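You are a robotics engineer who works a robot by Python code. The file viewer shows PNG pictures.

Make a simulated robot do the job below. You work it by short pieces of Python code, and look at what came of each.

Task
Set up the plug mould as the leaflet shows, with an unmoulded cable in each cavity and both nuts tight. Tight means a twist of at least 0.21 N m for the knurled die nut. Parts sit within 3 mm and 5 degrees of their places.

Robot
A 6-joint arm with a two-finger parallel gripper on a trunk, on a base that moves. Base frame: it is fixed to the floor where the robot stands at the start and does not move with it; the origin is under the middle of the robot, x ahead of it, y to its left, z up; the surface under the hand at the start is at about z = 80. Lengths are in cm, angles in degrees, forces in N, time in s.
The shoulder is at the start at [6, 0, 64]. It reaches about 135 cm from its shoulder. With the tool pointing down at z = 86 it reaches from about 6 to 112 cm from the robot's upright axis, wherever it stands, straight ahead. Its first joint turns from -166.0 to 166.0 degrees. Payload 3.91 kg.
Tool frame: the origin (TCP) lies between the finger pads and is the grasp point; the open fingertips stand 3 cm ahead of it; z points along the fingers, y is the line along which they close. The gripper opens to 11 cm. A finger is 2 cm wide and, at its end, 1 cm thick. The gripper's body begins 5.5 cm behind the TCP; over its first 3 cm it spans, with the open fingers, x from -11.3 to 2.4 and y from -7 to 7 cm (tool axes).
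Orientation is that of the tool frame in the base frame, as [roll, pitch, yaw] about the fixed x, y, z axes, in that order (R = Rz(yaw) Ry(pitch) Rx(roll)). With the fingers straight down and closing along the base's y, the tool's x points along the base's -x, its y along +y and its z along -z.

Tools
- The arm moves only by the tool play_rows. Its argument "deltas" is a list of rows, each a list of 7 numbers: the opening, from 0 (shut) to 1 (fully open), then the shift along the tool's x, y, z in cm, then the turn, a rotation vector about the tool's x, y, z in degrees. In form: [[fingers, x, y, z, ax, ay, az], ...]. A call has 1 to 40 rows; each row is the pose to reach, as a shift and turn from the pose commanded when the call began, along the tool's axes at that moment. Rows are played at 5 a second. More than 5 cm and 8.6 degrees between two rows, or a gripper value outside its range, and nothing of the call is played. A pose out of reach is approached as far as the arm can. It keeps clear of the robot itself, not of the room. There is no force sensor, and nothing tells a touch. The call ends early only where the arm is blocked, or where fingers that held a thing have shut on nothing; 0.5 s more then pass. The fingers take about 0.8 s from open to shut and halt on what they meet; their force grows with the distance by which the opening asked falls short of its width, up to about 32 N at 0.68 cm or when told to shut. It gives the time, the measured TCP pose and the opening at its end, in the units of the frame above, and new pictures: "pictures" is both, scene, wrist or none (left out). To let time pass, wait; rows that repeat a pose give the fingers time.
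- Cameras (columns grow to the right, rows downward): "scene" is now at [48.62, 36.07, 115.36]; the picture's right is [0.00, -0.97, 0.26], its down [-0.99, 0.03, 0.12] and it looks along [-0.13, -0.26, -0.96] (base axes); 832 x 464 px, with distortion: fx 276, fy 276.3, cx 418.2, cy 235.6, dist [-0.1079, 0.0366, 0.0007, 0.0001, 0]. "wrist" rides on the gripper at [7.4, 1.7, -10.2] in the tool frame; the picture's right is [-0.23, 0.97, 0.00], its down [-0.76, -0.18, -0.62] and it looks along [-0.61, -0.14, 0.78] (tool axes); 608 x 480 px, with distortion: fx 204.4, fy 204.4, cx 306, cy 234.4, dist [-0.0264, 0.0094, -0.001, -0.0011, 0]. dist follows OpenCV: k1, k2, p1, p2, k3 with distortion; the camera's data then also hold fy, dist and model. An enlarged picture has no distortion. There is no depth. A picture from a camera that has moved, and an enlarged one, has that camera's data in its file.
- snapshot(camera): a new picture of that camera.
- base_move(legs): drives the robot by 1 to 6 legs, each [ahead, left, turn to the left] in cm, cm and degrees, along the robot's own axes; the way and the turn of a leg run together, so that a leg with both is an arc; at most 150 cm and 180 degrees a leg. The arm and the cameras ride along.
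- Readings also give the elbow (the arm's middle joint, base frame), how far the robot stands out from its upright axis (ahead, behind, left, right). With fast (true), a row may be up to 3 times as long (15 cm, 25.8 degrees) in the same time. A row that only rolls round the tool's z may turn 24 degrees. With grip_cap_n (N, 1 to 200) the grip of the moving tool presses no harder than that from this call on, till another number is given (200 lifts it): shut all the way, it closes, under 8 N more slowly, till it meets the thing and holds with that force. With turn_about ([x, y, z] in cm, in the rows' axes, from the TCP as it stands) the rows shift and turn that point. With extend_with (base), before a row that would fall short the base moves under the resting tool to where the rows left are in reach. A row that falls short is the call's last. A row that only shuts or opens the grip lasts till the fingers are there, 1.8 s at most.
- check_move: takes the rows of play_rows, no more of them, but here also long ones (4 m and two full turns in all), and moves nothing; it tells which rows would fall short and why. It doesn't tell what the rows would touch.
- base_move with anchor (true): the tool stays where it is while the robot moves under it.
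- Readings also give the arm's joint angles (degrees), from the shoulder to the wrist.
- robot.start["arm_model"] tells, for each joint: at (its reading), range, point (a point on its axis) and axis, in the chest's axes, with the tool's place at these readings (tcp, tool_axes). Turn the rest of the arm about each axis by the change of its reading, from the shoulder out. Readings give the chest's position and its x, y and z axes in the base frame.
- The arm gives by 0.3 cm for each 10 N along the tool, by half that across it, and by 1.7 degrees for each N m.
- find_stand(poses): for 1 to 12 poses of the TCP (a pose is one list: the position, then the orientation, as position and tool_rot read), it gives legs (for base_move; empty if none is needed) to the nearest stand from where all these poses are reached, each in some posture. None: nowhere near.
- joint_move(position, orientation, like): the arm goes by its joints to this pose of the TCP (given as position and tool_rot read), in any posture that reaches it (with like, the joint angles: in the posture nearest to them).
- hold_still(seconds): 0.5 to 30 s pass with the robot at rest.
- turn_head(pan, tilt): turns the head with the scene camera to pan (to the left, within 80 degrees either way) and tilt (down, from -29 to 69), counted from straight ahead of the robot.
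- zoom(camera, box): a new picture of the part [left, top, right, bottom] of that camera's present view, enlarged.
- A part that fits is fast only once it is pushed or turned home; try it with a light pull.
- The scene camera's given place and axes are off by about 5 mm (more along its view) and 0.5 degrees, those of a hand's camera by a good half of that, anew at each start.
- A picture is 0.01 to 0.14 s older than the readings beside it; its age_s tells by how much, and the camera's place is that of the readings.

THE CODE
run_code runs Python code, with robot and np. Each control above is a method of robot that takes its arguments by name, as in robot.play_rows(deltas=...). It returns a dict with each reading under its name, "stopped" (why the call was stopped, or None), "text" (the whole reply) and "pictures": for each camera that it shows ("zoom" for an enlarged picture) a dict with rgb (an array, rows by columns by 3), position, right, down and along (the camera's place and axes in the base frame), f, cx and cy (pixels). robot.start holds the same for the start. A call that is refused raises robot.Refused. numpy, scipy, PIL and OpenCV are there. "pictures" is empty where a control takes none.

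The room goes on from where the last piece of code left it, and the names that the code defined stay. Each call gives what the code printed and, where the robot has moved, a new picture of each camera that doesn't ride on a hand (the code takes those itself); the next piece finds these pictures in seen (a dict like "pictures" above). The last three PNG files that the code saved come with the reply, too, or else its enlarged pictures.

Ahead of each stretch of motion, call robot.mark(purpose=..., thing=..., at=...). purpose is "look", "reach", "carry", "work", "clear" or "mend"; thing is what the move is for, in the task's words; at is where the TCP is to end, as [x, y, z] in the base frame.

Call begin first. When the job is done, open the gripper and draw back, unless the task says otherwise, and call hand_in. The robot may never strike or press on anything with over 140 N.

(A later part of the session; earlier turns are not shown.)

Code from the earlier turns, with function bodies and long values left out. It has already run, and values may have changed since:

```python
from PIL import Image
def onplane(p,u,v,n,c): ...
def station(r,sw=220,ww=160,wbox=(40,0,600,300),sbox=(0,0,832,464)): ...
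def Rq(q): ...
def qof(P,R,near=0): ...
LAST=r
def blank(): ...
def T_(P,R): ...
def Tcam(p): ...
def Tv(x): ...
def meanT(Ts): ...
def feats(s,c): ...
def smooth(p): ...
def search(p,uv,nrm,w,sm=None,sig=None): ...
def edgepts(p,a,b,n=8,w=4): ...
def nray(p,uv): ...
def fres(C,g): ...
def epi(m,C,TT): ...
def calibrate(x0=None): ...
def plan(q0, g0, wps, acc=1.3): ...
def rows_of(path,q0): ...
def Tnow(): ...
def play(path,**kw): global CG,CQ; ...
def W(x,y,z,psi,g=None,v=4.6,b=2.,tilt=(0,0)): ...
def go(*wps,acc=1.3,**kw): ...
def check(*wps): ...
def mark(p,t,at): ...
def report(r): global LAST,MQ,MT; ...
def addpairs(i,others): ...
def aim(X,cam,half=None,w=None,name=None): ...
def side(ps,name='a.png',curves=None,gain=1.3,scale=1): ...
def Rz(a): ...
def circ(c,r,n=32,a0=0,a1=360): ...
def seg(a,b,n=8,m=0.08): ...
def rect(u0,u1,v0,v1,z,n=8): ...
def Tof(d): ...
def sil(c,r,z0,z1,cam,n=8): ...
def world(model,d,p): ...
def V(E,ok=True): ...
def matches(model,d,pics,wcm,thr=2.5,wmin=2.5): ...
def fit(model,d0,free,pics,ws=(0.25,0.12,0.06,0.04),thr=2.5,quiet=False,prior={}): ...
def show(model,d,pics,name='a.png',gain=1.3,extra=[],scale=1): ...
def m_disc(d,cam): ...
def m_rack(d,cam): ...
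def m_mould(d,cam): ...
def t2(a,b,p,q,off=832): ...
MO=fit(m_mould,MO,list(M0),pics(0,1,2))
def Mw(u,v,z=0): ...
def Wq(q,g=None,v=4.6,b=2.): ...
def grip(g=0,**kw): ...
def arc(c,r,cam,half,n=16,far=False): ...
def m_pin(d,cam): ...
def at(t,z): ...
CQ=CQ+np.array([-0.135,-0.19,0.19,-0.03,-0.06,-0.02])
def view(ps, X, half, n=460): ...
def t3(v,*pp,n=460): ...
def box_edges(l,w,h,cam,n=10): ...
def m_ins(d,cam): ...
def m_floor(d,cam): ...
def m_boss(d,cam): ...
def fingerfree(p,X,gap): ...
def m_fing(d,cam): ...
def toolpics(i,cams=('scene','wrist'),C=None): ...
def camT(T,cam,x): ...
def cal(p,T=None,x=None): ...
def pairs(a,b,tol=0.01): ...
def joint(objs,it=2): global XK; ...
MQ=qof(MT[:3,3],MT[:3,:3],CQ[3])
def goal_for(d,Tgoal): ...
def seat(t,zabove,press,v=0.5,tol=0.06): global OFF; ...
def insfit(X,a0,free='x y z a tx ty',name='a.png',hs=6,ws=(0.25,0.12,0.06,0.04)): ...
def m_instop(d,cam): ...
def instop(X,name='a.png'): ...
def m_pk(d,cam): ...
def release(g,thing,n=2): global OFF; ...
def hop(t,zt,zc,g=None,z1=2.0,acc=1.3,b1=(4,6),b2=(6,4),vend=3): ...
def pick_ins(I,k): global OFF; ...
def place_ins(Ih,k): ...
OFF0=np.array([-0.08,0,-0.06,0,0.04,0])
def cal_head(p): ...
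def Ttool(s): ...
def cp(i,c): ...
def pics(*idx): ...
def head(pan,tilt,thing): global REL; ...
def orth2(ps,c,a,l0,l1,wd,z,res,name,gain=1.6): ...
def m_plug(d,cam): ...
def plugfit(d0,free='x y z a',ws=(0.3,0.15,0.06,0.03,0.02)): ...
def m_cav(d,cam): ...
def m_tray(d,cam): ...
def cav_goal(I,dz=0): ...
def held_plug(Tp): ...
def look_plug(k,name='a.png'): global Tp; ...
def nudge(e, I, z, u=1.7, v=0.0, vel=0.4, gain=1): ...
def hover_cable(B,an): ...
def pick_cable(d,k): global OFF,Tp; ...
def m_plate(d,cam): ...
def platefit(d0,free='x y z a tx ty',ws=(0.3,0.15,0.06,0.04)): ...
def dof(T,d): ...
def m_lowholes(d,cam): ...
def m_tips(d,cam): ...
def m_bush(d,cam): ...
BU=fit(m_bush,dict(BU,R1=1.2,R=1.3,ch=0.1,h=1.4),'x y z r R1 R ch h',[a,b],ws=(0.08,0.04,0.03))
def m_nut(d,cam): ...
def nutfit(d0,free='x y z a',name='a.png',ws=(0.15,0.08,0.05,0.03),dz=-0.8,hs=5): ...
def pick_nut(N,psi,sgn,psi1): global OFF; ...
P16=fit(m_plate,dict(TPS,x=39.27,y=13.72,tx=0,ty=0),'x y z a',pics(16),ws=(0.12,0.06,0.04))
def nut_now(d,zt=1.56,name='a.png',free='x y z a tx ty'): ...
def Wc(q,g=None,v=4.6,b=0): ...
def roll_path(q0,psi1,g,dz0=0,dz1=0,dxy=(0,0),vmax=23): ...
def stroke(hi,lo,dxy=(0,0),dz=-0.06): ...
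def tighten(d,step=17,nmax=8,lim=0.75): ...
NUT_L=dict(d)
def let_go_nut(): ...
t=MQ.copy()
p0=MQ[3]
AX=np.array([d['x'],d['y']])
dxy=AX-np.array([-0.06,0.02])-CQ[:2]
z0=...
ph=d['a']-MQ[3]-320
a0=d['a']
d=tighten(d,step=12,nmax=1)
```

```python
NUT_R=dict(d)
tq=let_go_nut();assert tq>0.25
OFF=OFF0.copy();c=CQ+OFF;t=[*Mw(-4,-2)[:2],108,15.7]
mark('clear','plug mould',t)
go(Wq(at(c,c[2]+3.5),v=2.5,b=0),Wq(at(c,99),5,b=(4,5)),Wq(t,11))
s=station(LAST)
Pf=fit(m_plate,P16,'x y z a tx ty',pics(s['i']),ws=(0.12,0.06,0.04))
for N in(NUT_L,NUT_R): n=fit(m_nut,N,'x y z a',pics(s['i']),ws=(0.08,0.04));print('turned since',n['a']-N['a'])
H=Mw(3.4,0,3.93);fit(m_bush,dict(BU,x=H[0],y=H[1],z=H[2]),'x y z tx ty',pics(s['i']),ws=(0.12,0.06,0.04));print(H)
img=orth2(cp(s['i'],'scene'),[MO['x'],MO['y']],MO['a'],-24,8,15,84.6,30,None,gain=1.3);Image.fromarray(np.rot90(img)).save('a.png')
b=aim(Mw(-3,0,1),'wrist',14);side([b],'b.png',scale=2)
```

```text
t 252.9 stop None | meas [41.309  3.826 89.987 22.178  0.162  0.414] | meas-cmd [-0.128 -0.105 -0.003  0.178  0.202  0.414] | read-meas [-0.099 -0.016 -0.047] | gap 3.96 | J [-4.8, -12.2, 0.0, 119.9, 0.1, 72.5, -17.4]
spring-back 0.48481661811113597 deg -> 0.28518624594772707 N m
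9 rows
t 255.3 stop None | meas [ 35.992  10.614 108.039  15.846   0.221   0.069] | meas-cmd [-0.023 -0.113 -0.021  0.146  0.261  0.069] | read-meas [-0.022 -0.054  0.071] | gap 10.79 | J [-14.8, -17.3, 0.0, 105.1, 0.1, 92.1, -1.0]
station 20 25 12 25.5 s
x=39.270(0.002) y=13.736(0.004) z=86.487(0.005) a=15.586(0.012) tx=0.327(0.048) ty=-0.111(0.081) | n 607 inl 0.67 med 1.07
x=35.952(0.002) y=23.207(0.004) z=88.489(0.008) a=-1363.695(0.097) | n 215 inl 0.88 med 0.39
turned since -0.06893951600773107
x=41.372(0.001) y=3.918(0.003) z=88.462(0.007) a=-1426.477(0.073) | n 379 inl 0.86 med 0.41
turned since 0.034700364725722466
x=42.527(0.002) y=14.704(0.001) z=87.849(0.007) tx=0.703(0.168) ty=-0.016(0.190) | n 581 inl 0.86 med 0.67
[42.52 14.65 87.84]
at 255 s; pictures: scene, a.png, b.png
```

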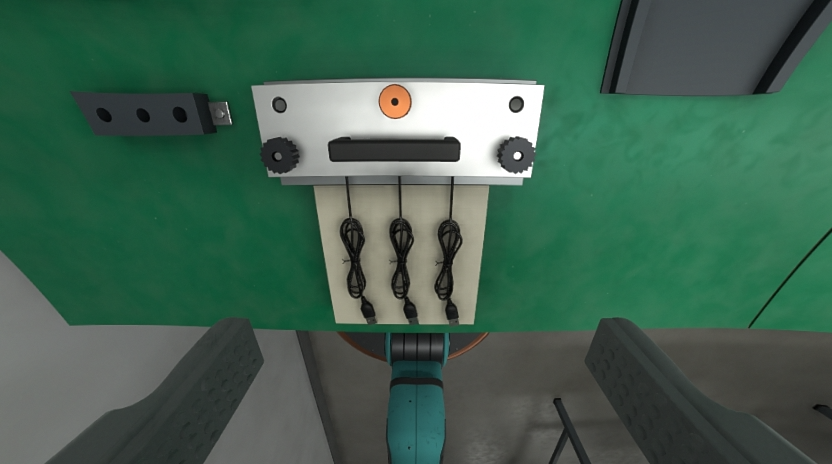

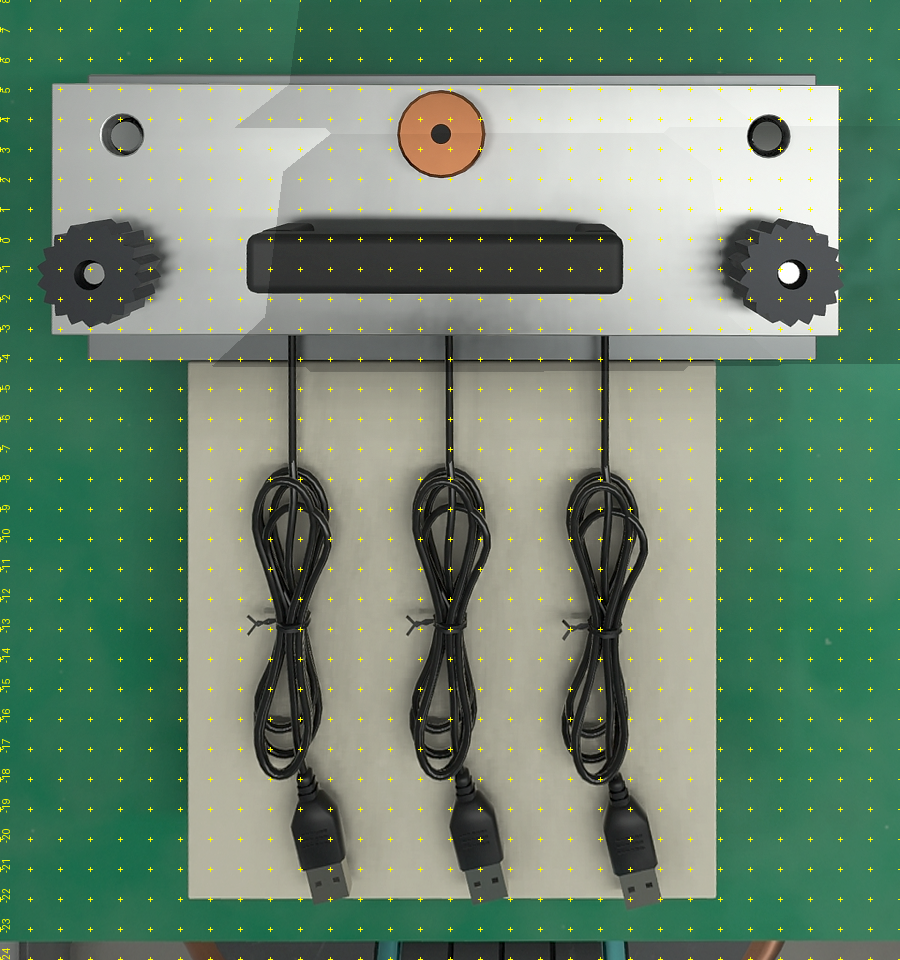

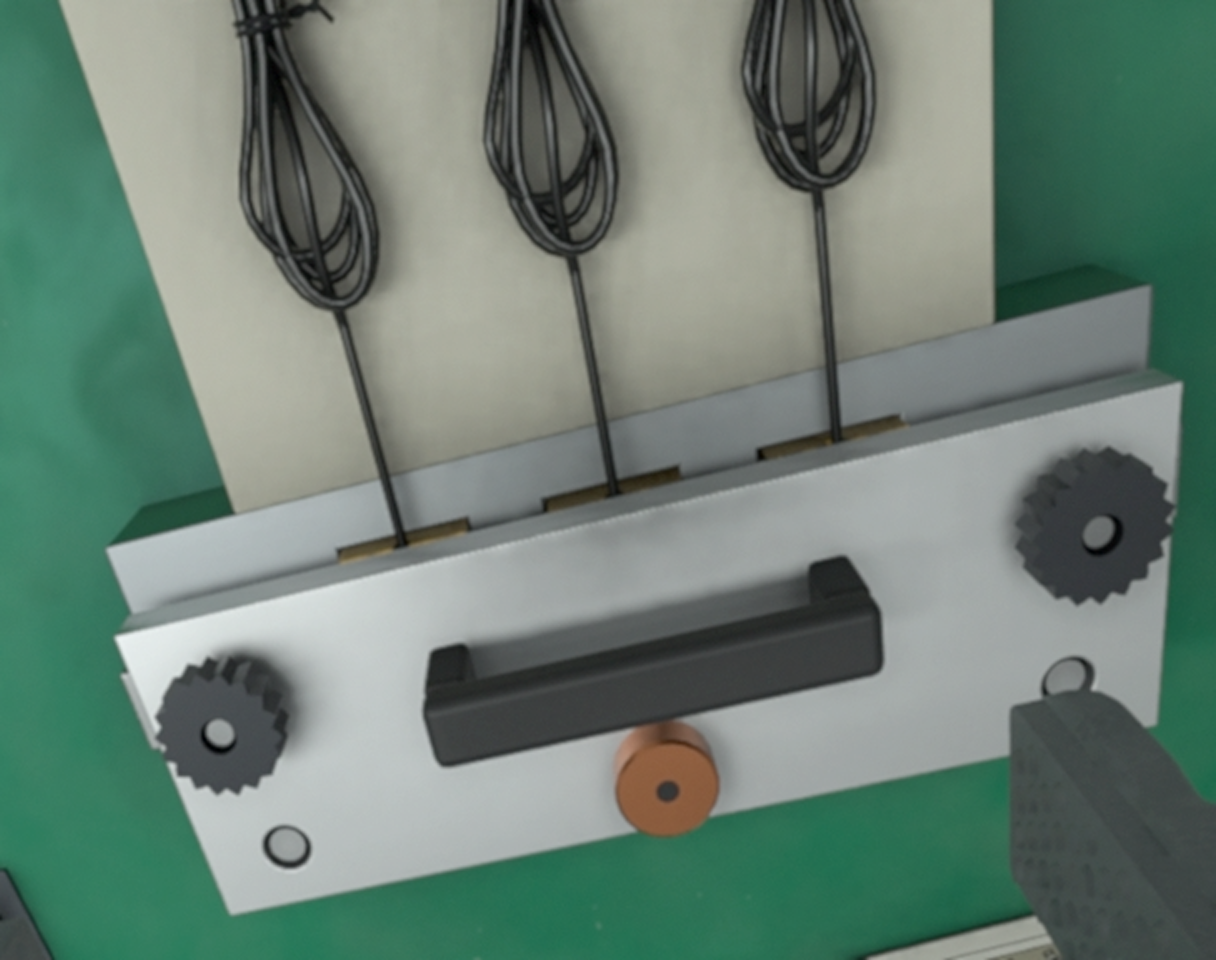

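Request:
hand_in()

```text
Handed in.
```

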